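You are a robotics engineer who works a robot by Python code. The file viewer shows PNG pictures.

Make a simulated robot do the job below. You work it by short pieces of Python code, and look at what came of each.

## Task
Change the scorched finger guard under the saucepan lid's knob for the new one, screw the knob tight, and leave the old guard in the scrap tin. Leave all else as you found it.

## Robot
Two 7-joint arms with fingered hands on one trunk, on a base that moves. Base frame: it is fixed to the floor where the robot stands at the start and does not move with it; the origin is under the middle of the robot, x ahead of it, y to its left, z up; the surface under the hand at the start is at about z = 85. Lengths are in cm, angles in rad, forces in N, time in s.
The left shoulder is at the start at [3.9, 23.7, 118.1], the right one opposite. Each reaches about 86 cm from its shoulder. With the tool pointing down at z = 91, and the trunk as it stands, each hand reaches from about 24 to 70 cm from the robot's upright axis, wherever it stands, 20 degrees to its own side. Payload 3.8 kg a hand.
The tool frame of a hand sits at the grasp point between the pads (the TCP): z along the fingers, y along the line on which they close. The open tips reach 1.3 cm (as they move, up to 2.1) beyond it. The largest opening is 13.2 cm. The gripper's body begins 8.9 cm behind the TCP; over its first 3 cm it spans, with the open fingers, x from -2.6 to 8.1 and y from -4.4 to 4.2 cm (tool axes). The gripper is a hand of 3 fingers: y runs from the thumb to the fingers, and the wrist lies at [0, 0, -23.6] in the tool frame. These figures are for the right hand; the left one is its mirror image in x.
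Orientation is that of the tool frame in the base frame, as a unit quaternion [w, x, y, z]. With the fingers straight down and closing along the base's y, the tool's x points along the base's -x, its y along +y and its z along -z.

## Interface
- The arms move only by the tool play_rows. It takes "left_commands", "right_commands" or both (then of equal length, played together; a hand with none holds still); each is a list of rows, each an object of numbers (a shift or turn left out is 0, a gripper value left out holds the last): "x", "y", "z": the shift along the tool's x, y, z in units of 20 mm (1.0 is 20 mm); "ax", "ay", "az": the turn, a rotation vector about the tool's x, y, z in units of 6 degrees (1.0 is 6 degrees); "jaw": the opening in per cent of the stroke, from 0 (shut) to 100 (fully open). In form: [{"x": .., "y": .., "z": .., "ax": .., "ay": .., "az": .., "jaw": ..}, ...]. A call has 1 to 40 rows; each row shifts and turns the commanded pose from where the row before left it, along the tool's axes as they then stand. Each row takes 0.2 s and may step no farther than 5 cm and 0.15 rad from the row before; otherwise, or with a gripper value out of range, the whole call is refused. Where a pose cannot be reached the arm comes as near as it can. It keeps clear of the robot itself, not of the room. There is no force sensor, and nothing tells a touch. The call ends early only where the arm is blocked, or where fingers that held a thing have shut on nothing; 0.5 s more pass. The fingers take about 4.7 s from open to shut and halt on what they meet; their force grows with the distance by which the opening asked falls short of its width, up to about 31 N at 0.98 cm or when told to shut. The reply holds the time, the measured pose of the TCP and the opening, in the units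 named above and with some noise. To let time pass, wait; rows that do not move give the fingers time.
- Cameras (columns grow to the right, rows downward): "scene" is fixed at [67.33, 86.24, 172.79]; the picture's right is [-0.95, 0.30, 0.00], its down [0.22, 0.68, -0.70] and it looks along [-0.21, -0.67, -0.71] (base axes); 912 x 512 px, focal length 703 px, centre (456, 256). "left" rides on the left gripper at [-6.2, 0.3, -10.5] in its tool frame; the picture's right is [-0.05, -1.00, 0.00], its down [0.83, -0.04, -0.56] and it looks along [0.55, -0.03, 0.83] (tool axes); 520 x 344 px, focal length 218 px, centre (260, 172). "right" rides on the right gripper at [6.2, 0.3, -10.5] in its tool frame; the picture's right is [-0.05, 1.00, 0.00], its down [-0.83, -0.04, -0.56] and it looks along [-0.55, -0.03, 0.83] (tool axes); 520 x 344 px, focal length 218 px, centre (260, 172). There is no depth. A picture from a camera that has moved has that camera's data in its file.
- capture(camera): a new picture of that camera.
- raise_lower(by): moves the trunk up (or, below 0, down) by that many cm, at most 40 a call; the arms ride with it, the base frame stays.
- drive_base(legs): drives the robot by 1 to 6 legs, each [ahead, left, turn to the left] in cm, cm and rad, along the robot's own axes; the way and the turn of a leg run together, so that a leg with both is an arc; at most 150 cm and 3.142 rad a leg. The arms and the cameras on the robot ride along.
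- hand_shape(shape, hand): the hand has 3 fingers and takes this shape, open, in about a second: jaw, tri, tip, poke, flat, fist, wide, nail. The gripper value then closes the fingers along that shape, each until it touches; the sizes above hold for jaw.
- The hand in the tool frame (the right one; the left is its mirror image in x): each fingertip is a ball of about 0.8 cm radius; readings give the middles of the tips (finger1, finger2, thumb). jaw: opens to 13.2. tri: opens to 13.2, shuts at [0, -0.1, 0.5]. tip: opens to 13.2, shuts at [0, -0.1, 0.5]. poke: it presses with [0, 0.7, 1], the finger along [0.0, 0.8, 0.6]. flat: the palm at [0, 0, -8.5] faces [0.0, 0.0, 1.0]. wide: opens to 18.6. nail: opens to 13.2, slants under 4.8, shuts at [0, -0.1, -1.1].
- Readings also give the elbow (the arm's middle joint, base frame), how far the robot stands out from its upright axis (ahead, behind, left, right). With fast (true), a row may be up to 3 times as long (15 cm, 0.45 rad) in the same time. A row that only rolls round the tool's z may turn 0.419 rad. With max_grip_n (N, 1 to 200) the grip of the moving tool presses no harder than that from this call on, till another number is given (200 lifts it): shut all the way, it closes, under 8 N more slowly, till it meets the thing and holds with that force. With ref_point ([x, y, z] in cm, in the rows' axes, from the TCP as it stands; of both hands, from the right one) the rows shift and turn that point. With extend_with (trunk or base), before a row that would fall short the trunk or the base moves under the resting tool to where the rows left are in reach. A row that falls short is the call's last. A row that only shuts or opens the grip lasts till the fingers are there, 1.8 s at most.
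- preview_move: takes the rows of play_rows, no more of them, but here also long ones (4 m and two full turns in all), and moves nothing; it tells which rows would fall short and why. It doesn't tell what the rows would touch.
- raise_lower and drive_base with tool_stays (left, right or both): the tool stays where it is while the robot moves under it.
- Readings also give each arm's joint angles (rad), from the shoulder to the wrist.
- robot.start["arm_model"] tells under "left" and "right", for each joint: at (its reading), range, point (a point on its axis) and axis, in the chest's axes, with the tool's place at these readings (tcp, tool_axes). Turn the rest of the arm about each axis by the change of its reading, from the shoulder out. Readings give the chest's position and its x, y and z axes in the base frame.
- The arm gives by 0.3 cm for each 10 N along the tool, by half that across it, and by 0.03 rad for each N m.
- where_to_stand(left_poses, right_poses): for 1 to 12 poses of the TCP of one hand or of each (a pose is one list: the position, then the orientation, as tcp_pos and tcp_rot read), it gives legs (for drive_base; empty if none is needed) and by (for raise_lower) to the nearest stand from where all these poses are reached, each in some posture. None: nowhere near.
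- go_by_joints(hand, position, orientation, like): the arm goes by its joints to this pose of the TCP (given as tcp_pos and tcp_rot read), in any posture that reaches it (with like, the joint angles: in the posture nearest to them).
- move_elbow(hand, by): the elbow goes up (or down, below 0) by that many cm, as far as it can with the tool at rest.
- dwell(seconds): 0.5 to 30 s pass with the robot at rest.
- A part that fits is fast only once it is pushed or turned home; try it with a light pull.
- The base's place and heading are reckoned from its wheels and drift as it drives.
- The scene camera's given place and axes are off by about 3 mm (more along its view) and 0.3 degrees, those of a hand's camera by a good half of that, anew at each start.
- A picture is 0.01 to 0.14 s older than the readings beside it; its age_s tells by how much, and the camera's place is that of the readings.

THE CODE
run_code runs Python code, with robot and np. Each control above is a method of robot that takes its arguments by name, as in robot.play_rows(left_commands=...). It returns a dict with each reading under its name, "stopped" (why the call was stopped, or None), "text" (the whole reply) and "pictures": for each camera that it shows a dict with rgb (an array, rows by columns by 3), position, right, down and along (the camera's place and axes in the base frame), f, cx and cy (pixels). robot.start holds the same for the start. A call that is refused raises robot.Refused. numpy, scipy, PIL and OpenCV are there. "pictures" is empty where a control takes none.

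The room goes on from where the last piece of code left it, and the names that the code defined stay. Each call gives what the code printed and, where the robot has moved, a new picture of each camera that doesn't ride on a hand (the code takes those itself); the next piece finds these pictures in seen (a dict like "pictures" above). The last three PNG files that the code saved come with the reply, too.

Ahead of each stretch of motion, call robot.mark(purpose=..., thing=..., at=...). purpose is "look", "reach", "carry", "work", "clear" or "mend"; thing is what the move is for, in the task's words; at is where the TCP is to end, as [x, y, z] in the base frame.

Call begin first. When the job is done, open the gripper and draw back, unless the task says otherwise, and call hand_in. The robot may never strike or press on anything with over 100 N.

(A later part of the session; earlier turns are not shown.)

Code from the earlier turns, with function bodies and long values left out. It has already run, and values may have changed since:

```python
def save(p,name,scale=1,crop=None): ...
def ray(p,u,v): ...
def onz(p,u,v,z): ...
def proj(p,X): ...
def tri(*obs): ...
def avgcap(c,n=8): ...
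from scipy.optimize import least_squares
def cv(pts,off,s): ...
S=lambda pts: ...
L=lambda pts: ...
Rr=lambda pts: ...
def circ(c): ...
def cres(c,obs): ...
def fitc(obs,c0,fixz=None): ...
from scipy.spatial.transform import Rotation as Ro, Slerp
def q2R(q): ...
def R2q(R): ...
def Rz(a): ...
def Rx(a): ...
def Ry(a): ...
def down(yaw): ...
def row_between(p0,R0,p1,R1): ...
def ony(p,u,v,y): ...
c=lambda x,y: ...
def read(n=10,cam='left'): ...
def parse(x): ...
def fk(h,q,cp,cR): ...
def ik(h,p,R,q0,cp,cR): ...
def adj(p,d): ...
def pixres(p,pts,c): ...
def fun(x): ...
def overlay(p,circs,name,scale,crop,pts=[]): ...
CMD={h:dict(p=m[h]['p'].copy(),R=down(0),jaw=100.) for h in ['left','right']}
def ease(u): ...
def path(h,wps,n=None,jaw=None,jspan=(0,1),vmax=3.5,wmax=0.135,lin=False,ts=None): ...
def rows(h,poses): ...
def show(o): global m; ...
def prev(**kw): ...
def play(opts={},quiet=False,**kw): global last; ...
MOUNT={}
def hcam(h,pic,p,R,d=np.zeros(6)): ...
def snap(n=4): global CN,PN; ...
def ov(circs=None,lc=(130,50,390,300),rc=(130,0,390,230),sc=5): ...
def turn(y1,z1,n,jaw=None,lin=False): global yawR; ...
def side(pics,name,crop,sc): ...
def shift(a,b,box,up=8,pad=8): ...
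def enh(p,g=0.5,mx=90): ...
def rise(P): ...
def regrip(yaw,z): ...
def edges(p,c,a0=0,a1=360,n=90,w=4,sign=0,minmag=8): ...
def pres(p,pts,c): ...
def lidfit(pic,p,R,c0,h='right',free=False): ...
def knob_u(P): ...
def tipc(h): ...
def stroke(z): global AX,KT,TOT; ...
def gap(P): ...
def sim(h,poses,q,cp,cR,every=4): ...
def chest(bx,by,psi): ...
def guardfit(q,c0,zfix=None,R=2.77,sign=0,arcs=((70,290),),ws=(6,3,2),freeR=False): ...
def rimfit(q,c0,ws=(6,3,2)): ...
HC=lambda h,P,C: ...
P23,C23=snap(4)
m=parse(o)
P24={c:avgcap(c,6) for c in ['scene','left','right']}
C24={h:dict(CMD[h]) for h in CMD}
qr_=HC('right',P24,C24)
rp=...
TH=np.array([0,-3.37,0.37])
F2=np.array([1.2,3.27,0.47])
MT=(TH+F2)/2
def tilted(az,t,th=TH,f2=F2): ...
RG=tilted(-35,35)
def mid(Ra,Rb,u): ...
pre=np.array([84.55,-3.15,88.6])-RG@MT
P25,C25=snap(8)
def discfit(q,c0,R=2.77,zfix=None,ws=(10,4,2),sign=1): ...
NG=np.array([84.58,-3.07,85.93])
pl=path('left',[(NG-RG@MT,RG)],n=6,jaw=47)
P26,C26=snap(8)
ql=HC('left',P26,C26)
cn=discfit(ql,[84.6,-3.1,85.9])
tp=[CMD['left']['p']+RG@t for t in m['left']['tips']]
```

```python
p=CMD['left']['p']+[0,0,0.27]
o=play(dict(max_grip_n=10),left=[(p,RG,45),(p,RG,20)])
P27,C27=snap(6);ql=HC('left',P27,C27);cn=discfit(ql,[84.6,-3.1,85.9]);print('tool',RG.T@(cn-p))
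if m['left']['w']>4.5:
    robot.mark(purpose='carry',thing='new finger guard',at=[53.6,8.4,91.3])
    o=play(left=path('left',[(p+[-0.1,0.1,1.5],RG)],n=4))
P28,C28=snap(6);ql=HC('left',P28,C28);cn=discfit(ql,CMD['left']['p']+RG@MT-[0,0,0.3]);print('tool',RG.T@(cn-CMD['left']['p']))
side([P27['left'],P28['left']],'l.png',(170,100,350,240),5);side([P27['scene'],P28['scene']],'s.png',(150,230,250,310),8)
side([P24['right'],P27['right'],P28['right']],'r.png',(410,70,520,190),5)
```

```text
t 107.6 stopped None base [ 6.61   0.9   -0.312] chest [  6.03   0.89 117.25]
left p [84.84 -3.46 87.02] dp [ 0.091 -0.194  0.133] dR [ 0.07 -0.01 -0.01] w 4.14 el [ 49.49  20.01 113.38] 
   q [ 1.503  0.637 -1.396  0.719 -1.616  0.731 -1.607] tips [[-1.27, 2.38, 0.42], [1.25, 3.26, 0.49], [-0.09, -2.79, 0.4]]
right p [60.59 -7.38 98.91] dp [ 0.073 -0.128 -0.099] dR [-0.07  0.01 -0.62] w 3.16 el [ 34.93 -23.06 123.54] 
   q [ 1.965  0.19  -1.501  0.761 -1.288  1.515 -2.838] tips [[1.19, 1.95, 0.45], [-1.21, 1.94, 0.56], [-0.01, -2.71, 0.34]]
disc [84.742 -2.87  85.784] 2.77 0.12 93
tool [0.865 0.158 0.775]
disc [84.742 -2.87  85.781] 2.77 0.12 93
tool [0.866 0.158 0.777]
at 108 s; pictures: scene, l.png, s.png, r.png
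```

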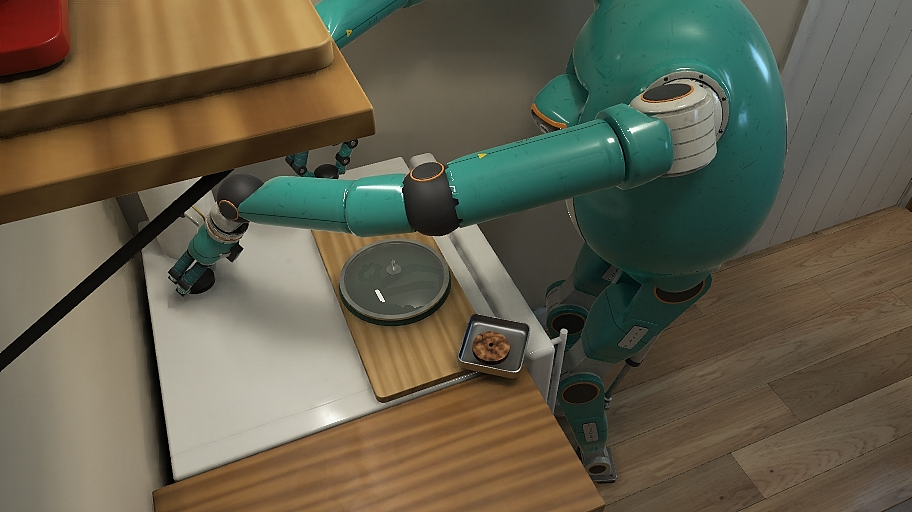

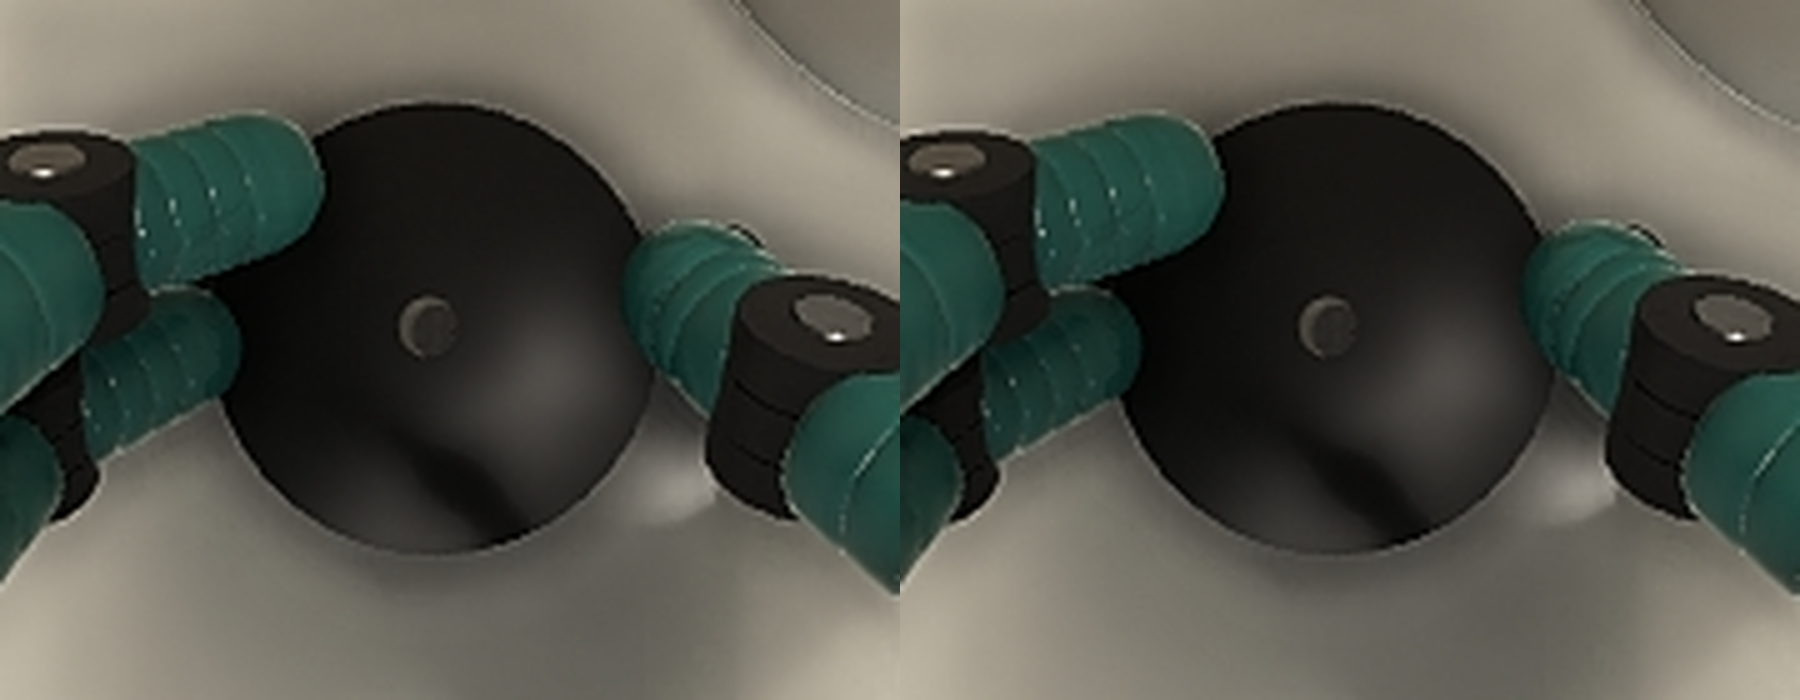

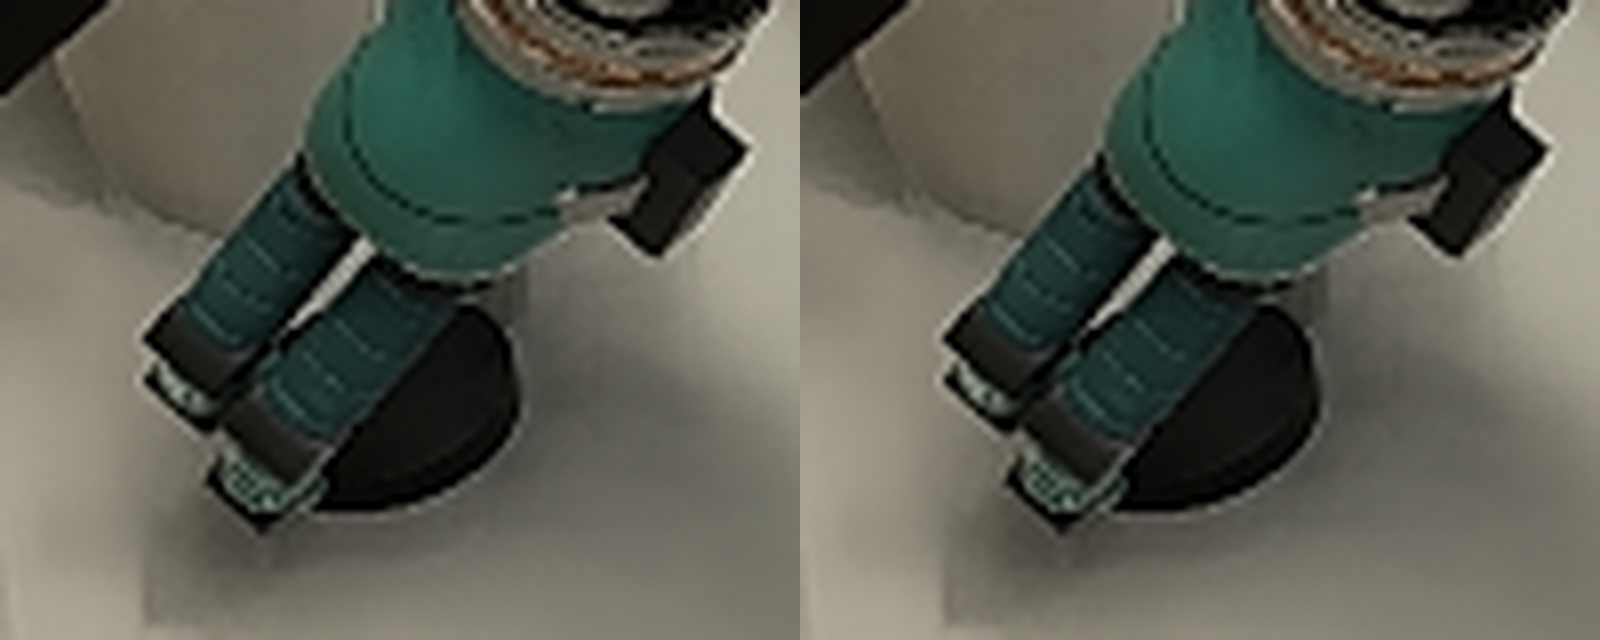

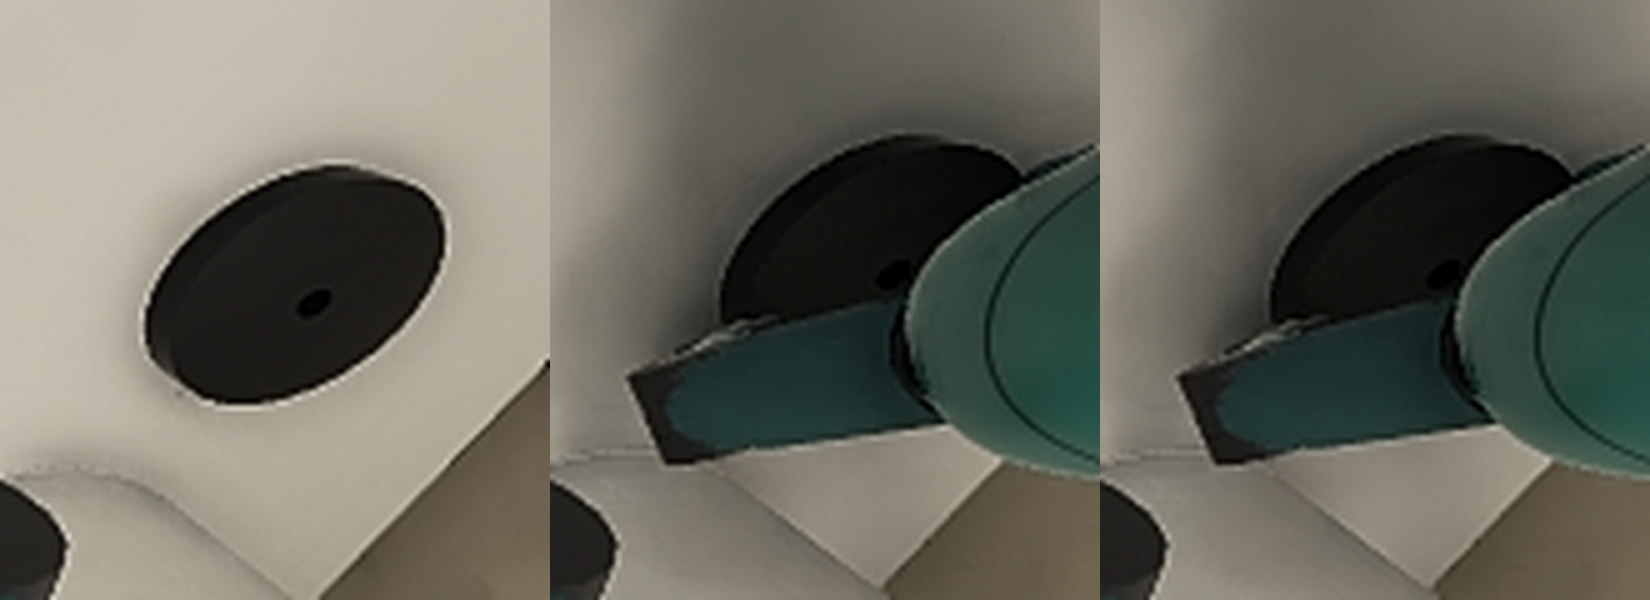

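```python
robot.mark(purpose='carry',thing='new finger guard',at=[53.6,8.4,91.3])
o=play(left=path('left',[(p+[-0.1,0.1,0.9],RG)],n=4))
P28,C28=snap(6);ql=HC('left',P28,C28);cn=discfit(ql,CMD['left']['p']+RG@MT-[0,0,0.5]);print('tool',RG.T@(cn-CMD['left']['p']))
side([P27['left'],P28['left']],'l.png',(170,100,350,240),5);side([P27['scene'],P28['scene']],'s.png',(150,230,250,310),8)
side([P27['right'],P28['right']],'r.png',(410,70,520,190),6)
```

```text
t 108.9 stopped None base [ 6.6    0.9   -0.312] chest [  6.03   0.88 117.25]
left p [84.81 -3.6  87.84] dp [ 0.161 -0.434  0.053] dR [ 0.21 -0.06 -0.08] w 2.94 el [ 49.23  20.72 113.65] 
   q [ 1.515  0.656 -1.401  0.749 -1.623  0.744 -1.588] tips [[-1.16, 1.82, 0.35], [1.25, 2.04, 0.36], [0.06, -1.86, 0.11]]
right p [60.58 -7.39 98.89] dp [ 0.063 -0.138 -0.119] dR [-0.07  0.01 -0.62] w 3.16 el [ 34.93 -23.06 123.54] 
   q [ 1.965  0.19  -1.501  0.761 -1.288  1.515 -2.838] tips [[1.19, 1.95, 0.45], [-1.21, 1.94, 0.56], [-0.01, -2.71, 0.34]]
disc [84.721 -2.696 85.868] 2.77 0.1 78
tool [1.325 0.172 1.458]
at 109 s; pictures: scene, l.png, s.png, r.png
```

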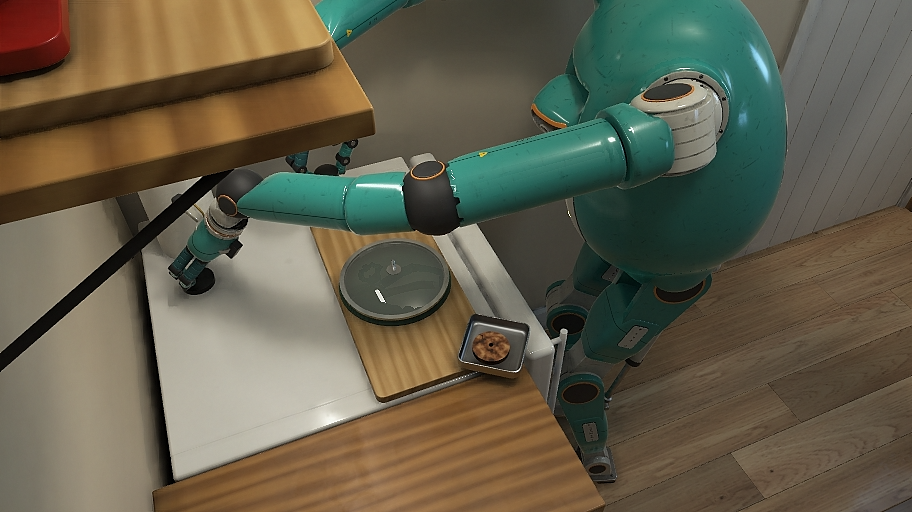

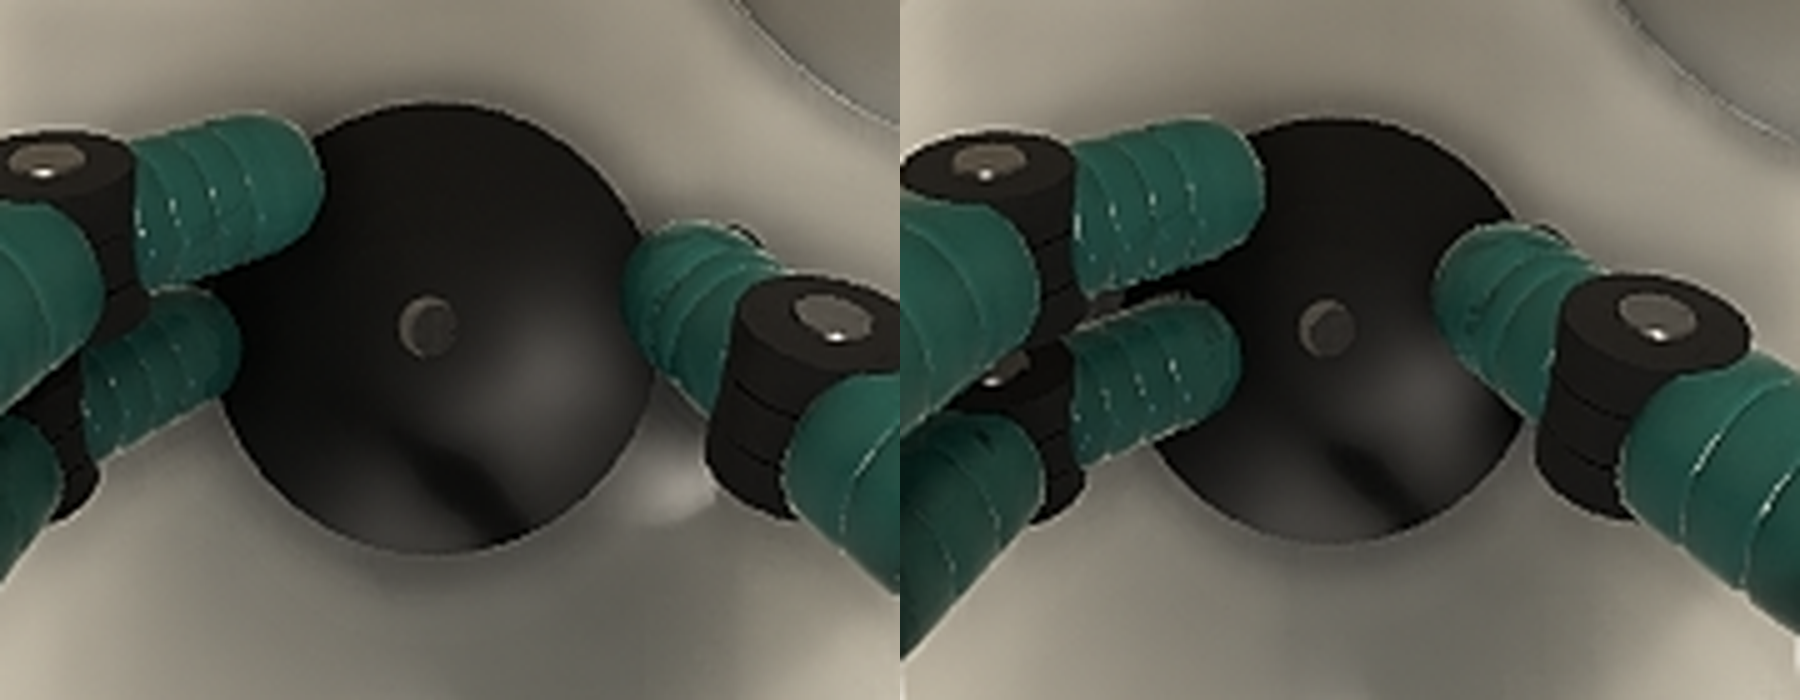

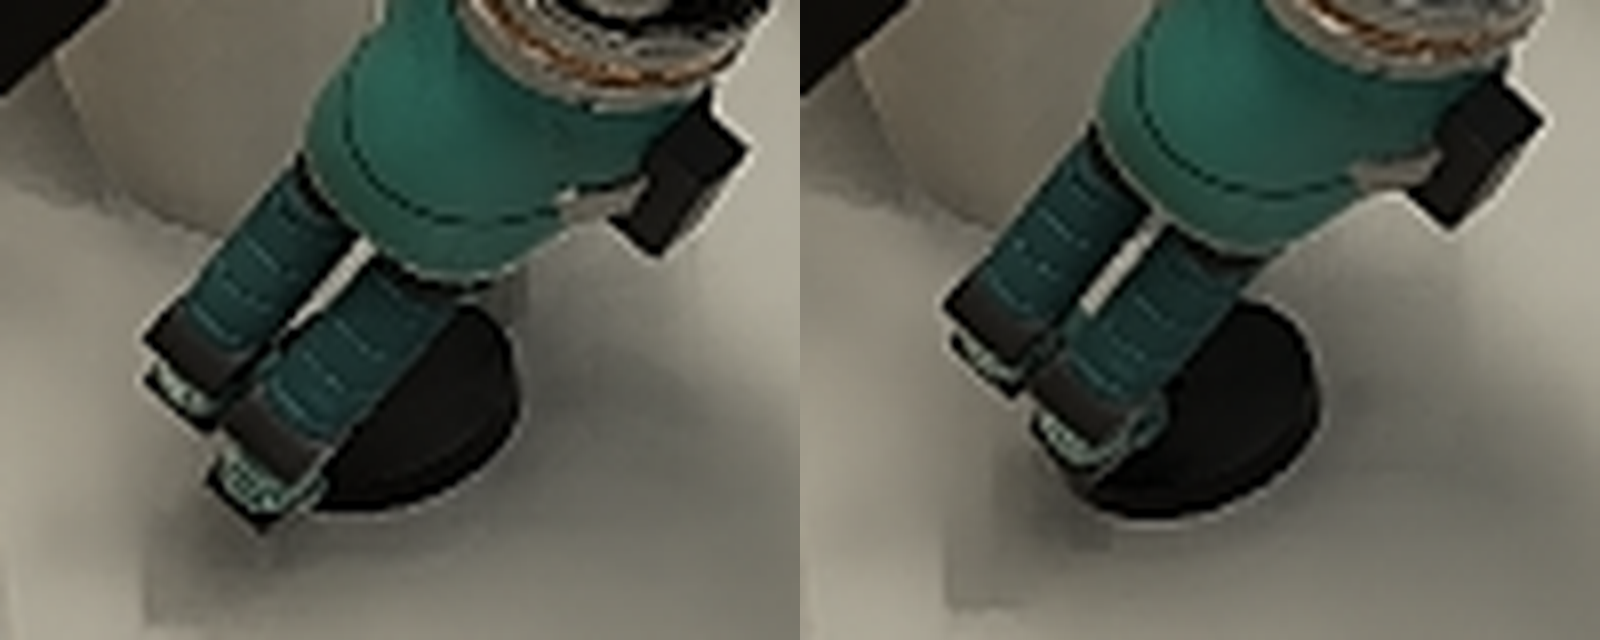

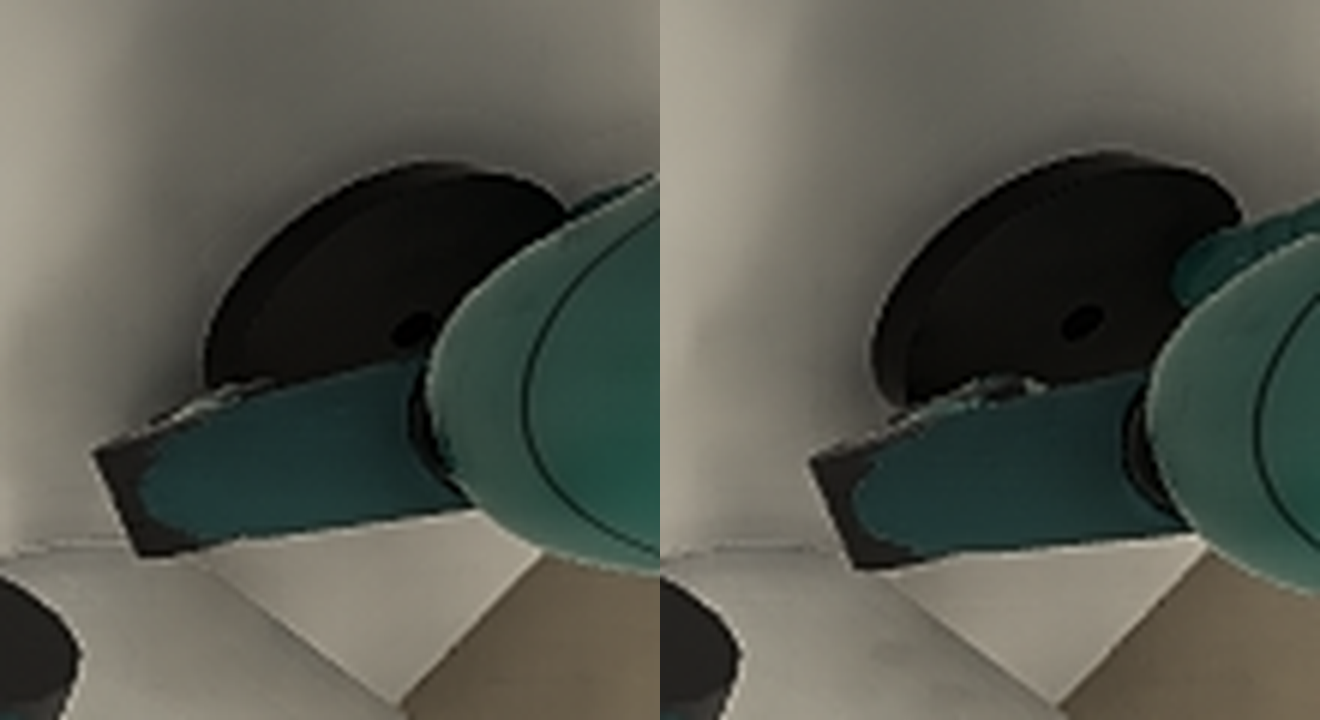

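```python
th2=np.array([0,-2.95,0.33]);f22=np.array([1.22,2.85,0.48]);M2=(th2+f22)/2
RD=tilted(-35,40,th2,f22);e=Rz(-35)@[1,0,0]
g0=np.array([84.72,-2.72,86.3]);g1=np.array([74.4,6.3,86.3])
pa=g0+2.15*e-RD@M2;pb=g1+1.8*e-RD@M2
print(ik('left',pa,RD,m['left']['q'],m['cp'],m['cR']),[round(np.hypot(*((pa+RD@b)[:2]-[85.2,-14.2]))-5.6-r,1) for b,r in [([0,-3,.4],.85),([0,-4.1,-1.2],1.3),([0,-5.6,-3.8],1.6),([-6.2,.3,-10.5],2.2)]])
pl=path('left',[(pa+[0,0,0.85],RD),(pa,RD)],n=7,jaw=31.5,jspan=(0,0.55),ts=[0.62,1]);prev(left=pl)
robot.mark(purpose='mend',thing='new finger guard',at=pb.tolist())
o=play(left=pl)
P29,C29=snap(4);ql=HC('left',P29,C29);cn=discfit(ql,[84.72,-2.7,85.9])
save(P29['left'],'r.png',2)
dz=m['left']['p'][2]-CMD['left']['p'][2]
if dz<0.3 and cn[2]>85.65:
    pl=path('left',[(pb,RD)],n=14);prev(left=pl)
    o=play(left=pl)
P30,C30=snap(4);ql=HC('left',P30,C30)
save(P30['left'],'l.png',2)
cn=discfit(ql,CMD['left']['p']+RD@M2-1.8*e-[0,0,0.4])
```

```text
(array([ 1.483,  0.606, -1.382,  0.656, -1.627,  0.63 , -1.663]), np.float64(0.0), array([ 49.176,  19.448, 112.241])) [np.float64(1.3), np.float64(0.9), np.float64(1.4), np.float64(2.5)]
every row is in reach
left fingertips at the last pose, as now bent (base frame): [[88.7, -4.0, 87.8], [87.8, -2.4, 86.3], [85.6, -5.8, 86.6]]
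t 110.7 stopped None base [ 6.6    0.9   -0.312] chest [  5.99   0.79 117.29]
left p [86.56 -4.47 86.98] dp [-0.04  -0.327 -0.019] dR [ 0.03  0.14 -0.31] w 4.11 el [ 49.24  18.89 112.11] 
   q [ 1.485  0.586 -1.37   0.623 -1.611  0.639 -1.698] tips [[-1.18, 2.84, 0.5], [1.19, 2.93, 0.51], [0.07, -2.98, 0.41]]
right p [60.62 -7.41 98.88] dp [ 0.103 -0.158 -0.129] dR [-0.16  0.07 -0.63] w 3.16 el [ 34.93 -23.06 123.54] 
   q [ 1.965  0.19  -1.501  0.761 -1.288  1.515 -2.838] tips [[1.19, 1.95, 0.45], [-1.21, 1.94, 0.56], [-0.01, -2.71, 0.34]]
disc [84.806 -2.919 85.935] 2.77 0.1 116
every row is in reach
left fingertips at the last pose, as now bent (base frame): [[78.9, 5.9, 87.8], [77.8, 7.4, 86.3], [74.3, 2.5, 86.3]]
t 114.1 stopped None base [ 6.61   0.9   -0.312] chest [  5.98   0.79 117.28]
left p [76.22  4.82 86.91] dp [ 0.226 -0.258 -0.089] dR [ 0.05  0.01 -0.16] w 4.09 el [ 46.69  35.4  116.61] 
   q [ 1.419  1.121 -1.511  1.545 -2.108  0.604 -0.984] tips [[-1.18, 2.84, 0.5], [1.23, 2.87, 0.58], [0.07, -2.98, 0.41]]
right p [60.62 -7.41 98.88] dp [ 0.103 -0.158 -0.129] dR [-0.07  0.01 -0.62] w 3.16 el [ 34.93 -23.06 123.54] 
   q [ 1.965  0.19  -1.501  0.761 -1.288  1.515 -2.838] tips [[1.19, 1.95, 0.45], [-1.21, 1.94, 0.56], [-0.01, -2.71, 0.34]]
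disc [74.607  6.215 85.875] 2.77 0.11 113
at 114 s; pictures: scene, r.png, l.png
```

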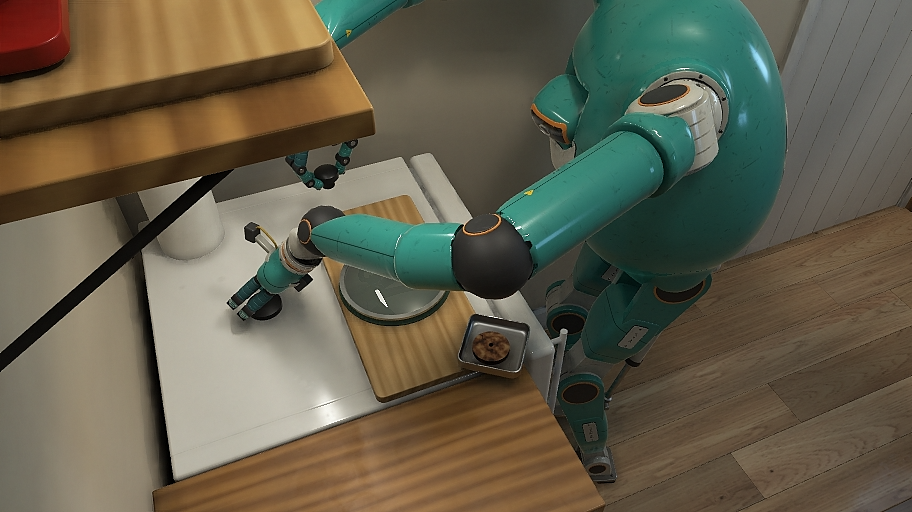

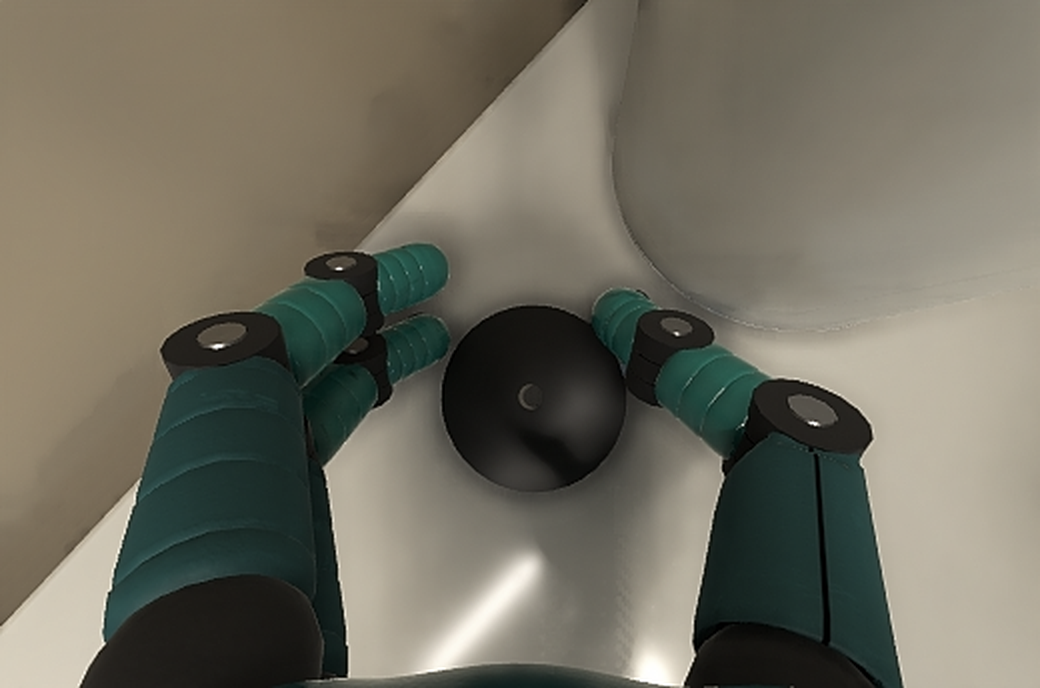

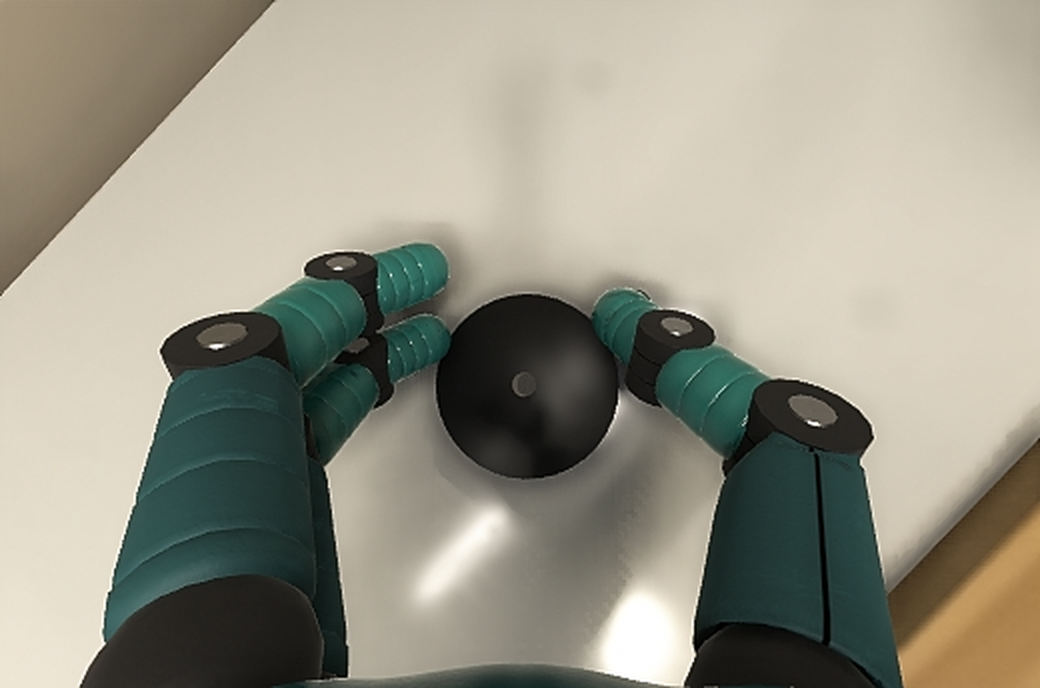

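```python
RV=down(0)
p0=CMD['left']['p']
pl=path('left',[(p0+[0.15,-0.1,1.1],mid(RD,RV,0.2)),([74.6,6.2,87.6],RV)],n=12,jaw=48,jspan=(0.05,0.6),ts=[0.2,1]);prev(left=pl)
robot.mark(purpose='reach',thing='new finger guard',at=[74.6,6.2,86.3])
o=play(left=pl)
P31,C31=snap(6);ql=HC('left',P31,C31)
cg,_=guardfit(ql,[74.6,6.2,85.9],sign=1,ws=(8,4,2));print('tool',RV.T@(cg-CMD['left']['p']))
overlay(ql,[[*cg,2.77]],'l.png',5,(130,60,390,240))
```

```text
every row is in reach
left fingertips at the last pose, as now bent (base frame): [[76.0, 8.7, 87.1], [73.6, 8.8, 87.0], [74.8, 2.9, 87.2]]
t 117.4 stopped None base [ 6.6    0.9   -0.312] chest [  5.98   0.79 117.28]
left p [74.92  5.87 87.7 ] dp [ 0.32 -0.33  0.1 ] dR [ 0.11 -0.11 -0.23] w 6.31 el [ 49.81  21.76 116.52] 
   q [ 1.585  0.712 -1.45   0.74  -1.438  1.388 -0.916] tips [[-1.18, 3.93, 0.51], [1.17, 3.99, 0.63], [0.01, -4.02, 0.38]]
right p [60.62 -7.41 98.88] dp [ 0.103 -0.158 -0.129] dR [-0.16  0.07 -0.63] w 3.16 el [ 34.93 -23.06 123.54] 
   q [ 1.965  0.19  -1.501  0.761 -1.288  1.515 -2.838] tips [[1.19, 1.95, 0.45], [-1.21, 1.94, 0.56], [-0.01, -2.71, 0.34]]
guard [74.56   6.201 85.95 ] R 2.77 res 0.12 73 19
tool [0.04  0.001 1.65 ]
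at 117 s; pictures: scene, l.png
```

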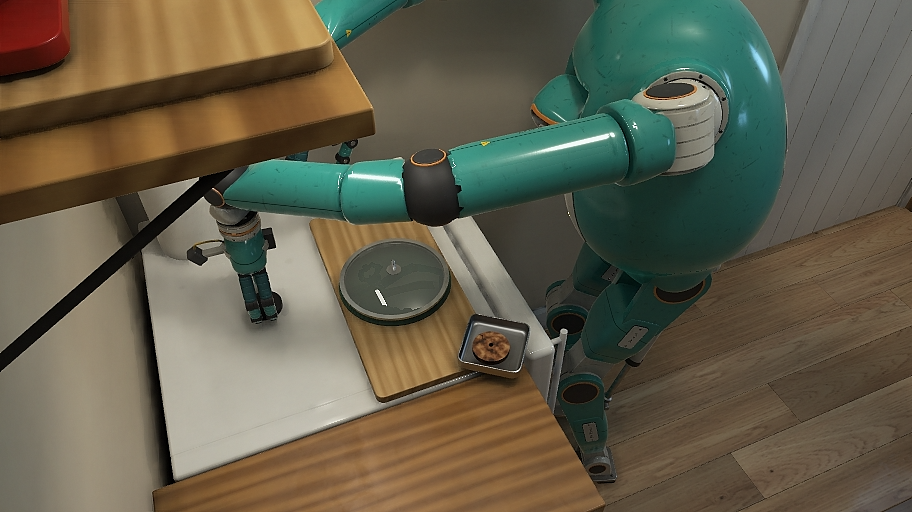

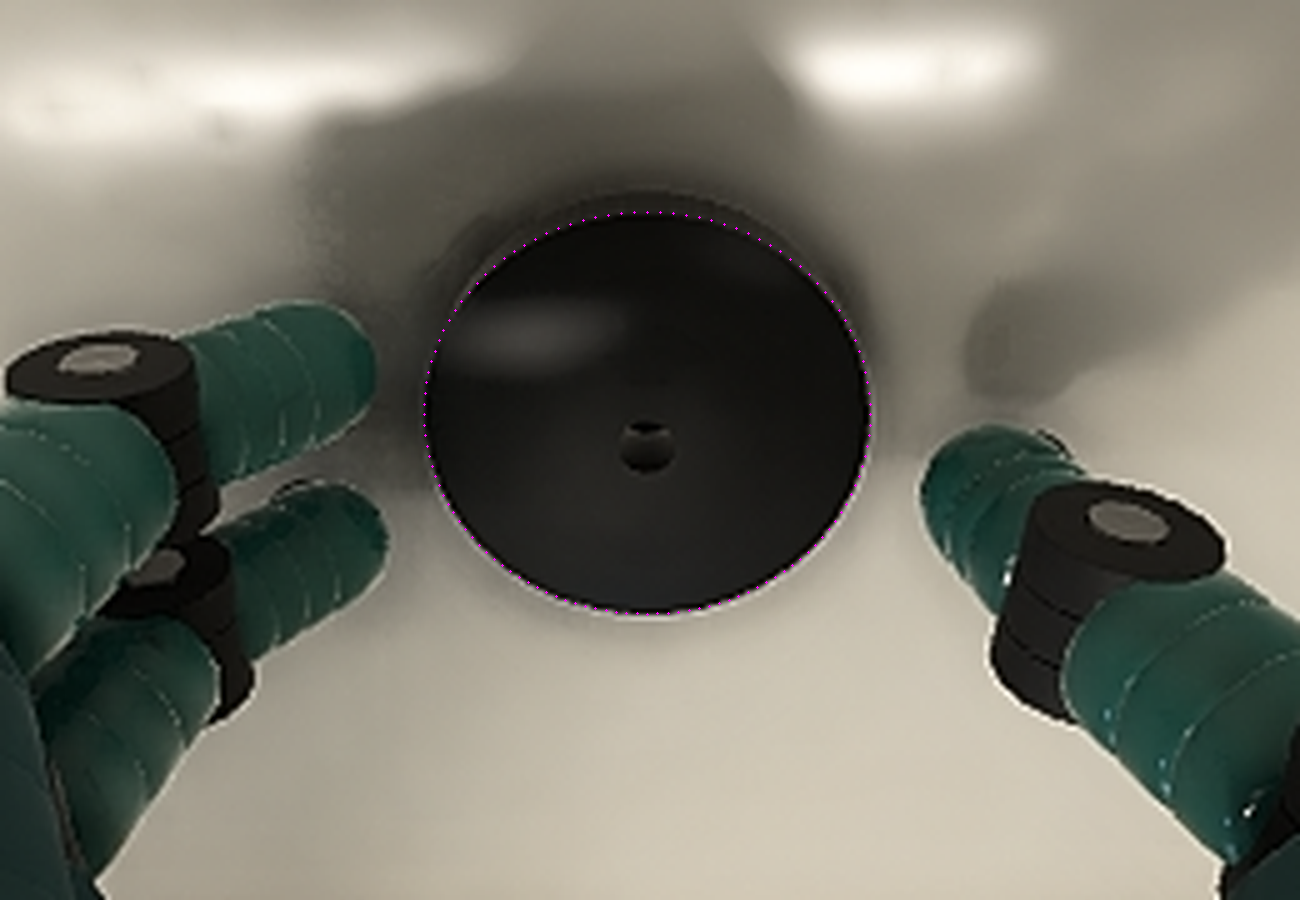

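```python
GN=np.array([74.52,6.16,86.25])
pl=path('left',[(GN,RV)],n=4,jaw=45)+[(GN,RV,20)]
o=play(dict(max_grip_n=8),left=pl)
P32,C32=snap(6);ql=HC('left',P32,C32)
cg,_=guardfit(ql,[74.56,6.2,85.85],sign=1,ws=(5,3,2),arcs=((125,235),(55,70),(290,305)));print('tool',RV.T@(cg-CMD['left']['p']))
overlay(ql,[[*cg,2.77]],'l.png',5,(130,60,390,240))
```

```text
t 119.7 stopped None base [ 6.61   0.9   -0.312] chest [  5.95   0.79 117.28]
left p [74.75  5.86 86.44] dp [ 0.23 -0.3   0.19] dR [ 0.23 -0.11 -0.23] w 4.86 el [ 49.67  21.12 115.48] 
   q [ 1.567  0.698 -1.452  0.73  -1.443  1.37  -0.918] tips [[-1.23, 3.22, 0.52], [1.19, 3.26, 0.51], [0.01, -3.33, 0.42]]
right p [60.59 -7.4  98.88] dp [ 0.073 -0.148 -0.129] dR [-0.07  0.01 -0.62] w 3.16 el [ 34.93 -23.06 123.54] 
   q [ 1.965  0.19  -1.501  0.761 -1.288  1.515 -2.838] tips [[1.19, 1.95, 0.45], [-1.21, 1.94, 0.56], [-0.01, -2.71, 0.34]]
guard [74.208  6.21  85.382] R 2.77 res 0.24 37 30
tool [0.312 0.05  0.868]
at 120 s; pictures: scene, l.png
```

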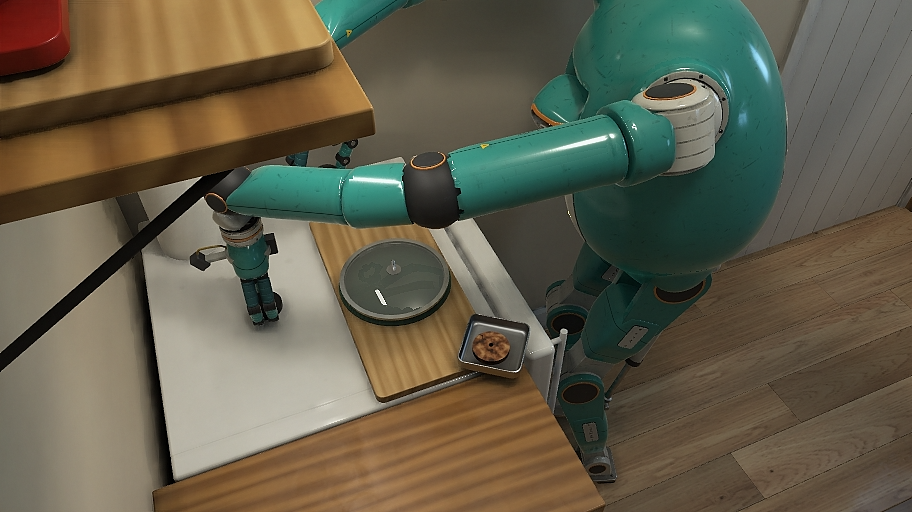

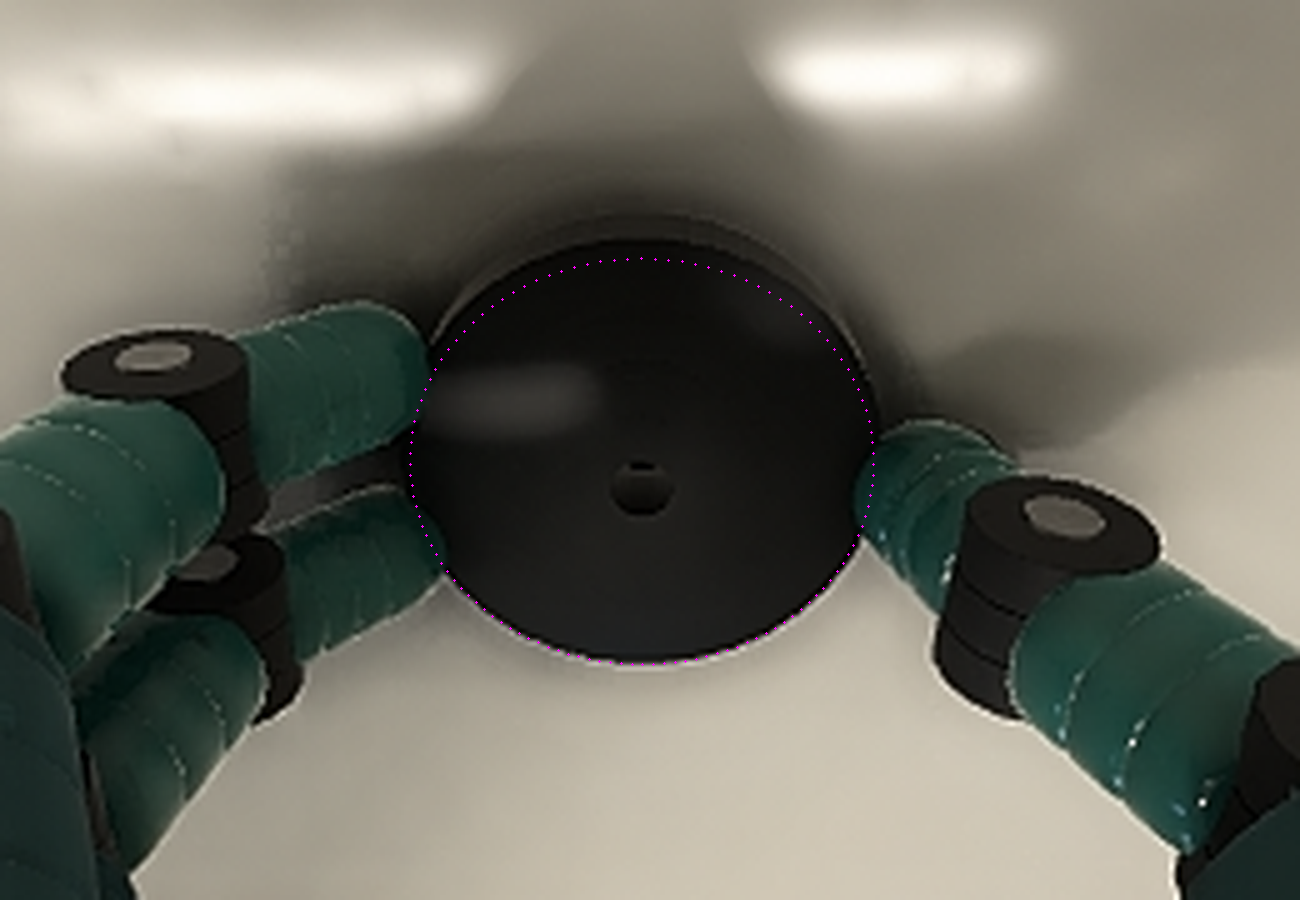

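```python
robot.mark(purpose='carry',thing='new finger guard',at=[53.6,8.5,90.9])
o=play(left=[(GN+[0,0,z],RV,None) for z in (0.2,0.5,0.9,1.4)])
P33,C33=snap(6);ql=HC('left',P33,C33)
cg,_=guardfit(ql,CMD['left']['p']+[0.05,0.05,-0.45],sign=1,ws=(3,2,2),arcs=((125,235),(55,70),(290,305)));print('tool',RV.T@(cg-CMD['left']['p']))
overlay(ql,[[*cg,2.77]],'l.png',5,(130,60,390,240));side([P32['scene'],P33['scene']],'s.png',(220,260,320,340),8)
save(P33['right'],'r.png',2)
```

```text
t 121.0 stopped None base [ 6.6    0.9   -0.312] chest [  5.98   0.79 117.28]
left p [74.71  5.85 87.69] dp [ 0.19 -0.31  0.04] dR [ 0.11 -0.11 -0.23] w 4.84 el [ 49.66  21.62 116.26] 
   q [ 1.585  0.714 -1.449  0.749 -1.44   1.388 -0.911] tips [[-1.23, 3.22, 0.52], [1.19, 3.26, 0.51], [0.01, -3.33, 0.42]]
right p [60.63 -7.41 98.9 ] dp [ 0.113 -0.158 -0.109] dR [-0.07  0.01 -0.62] w 3.16 el [ 34.93 -23.06 123.54] 
   q [ 1.965  0.19  -1.501  0.761 -1.288  1.515 -2.838] tips [[1.19, 1.95, 0.45], [-1.21, 1.94, 0.56], [-0.01, -2.71, 0.34]]
guard [74.472  6.193 87.113] R 2.77 res 0.13 44 3
tool [0.048 0.033 0.537]
at 121 s; pictures: scene, l.png, s.png, r.png
```

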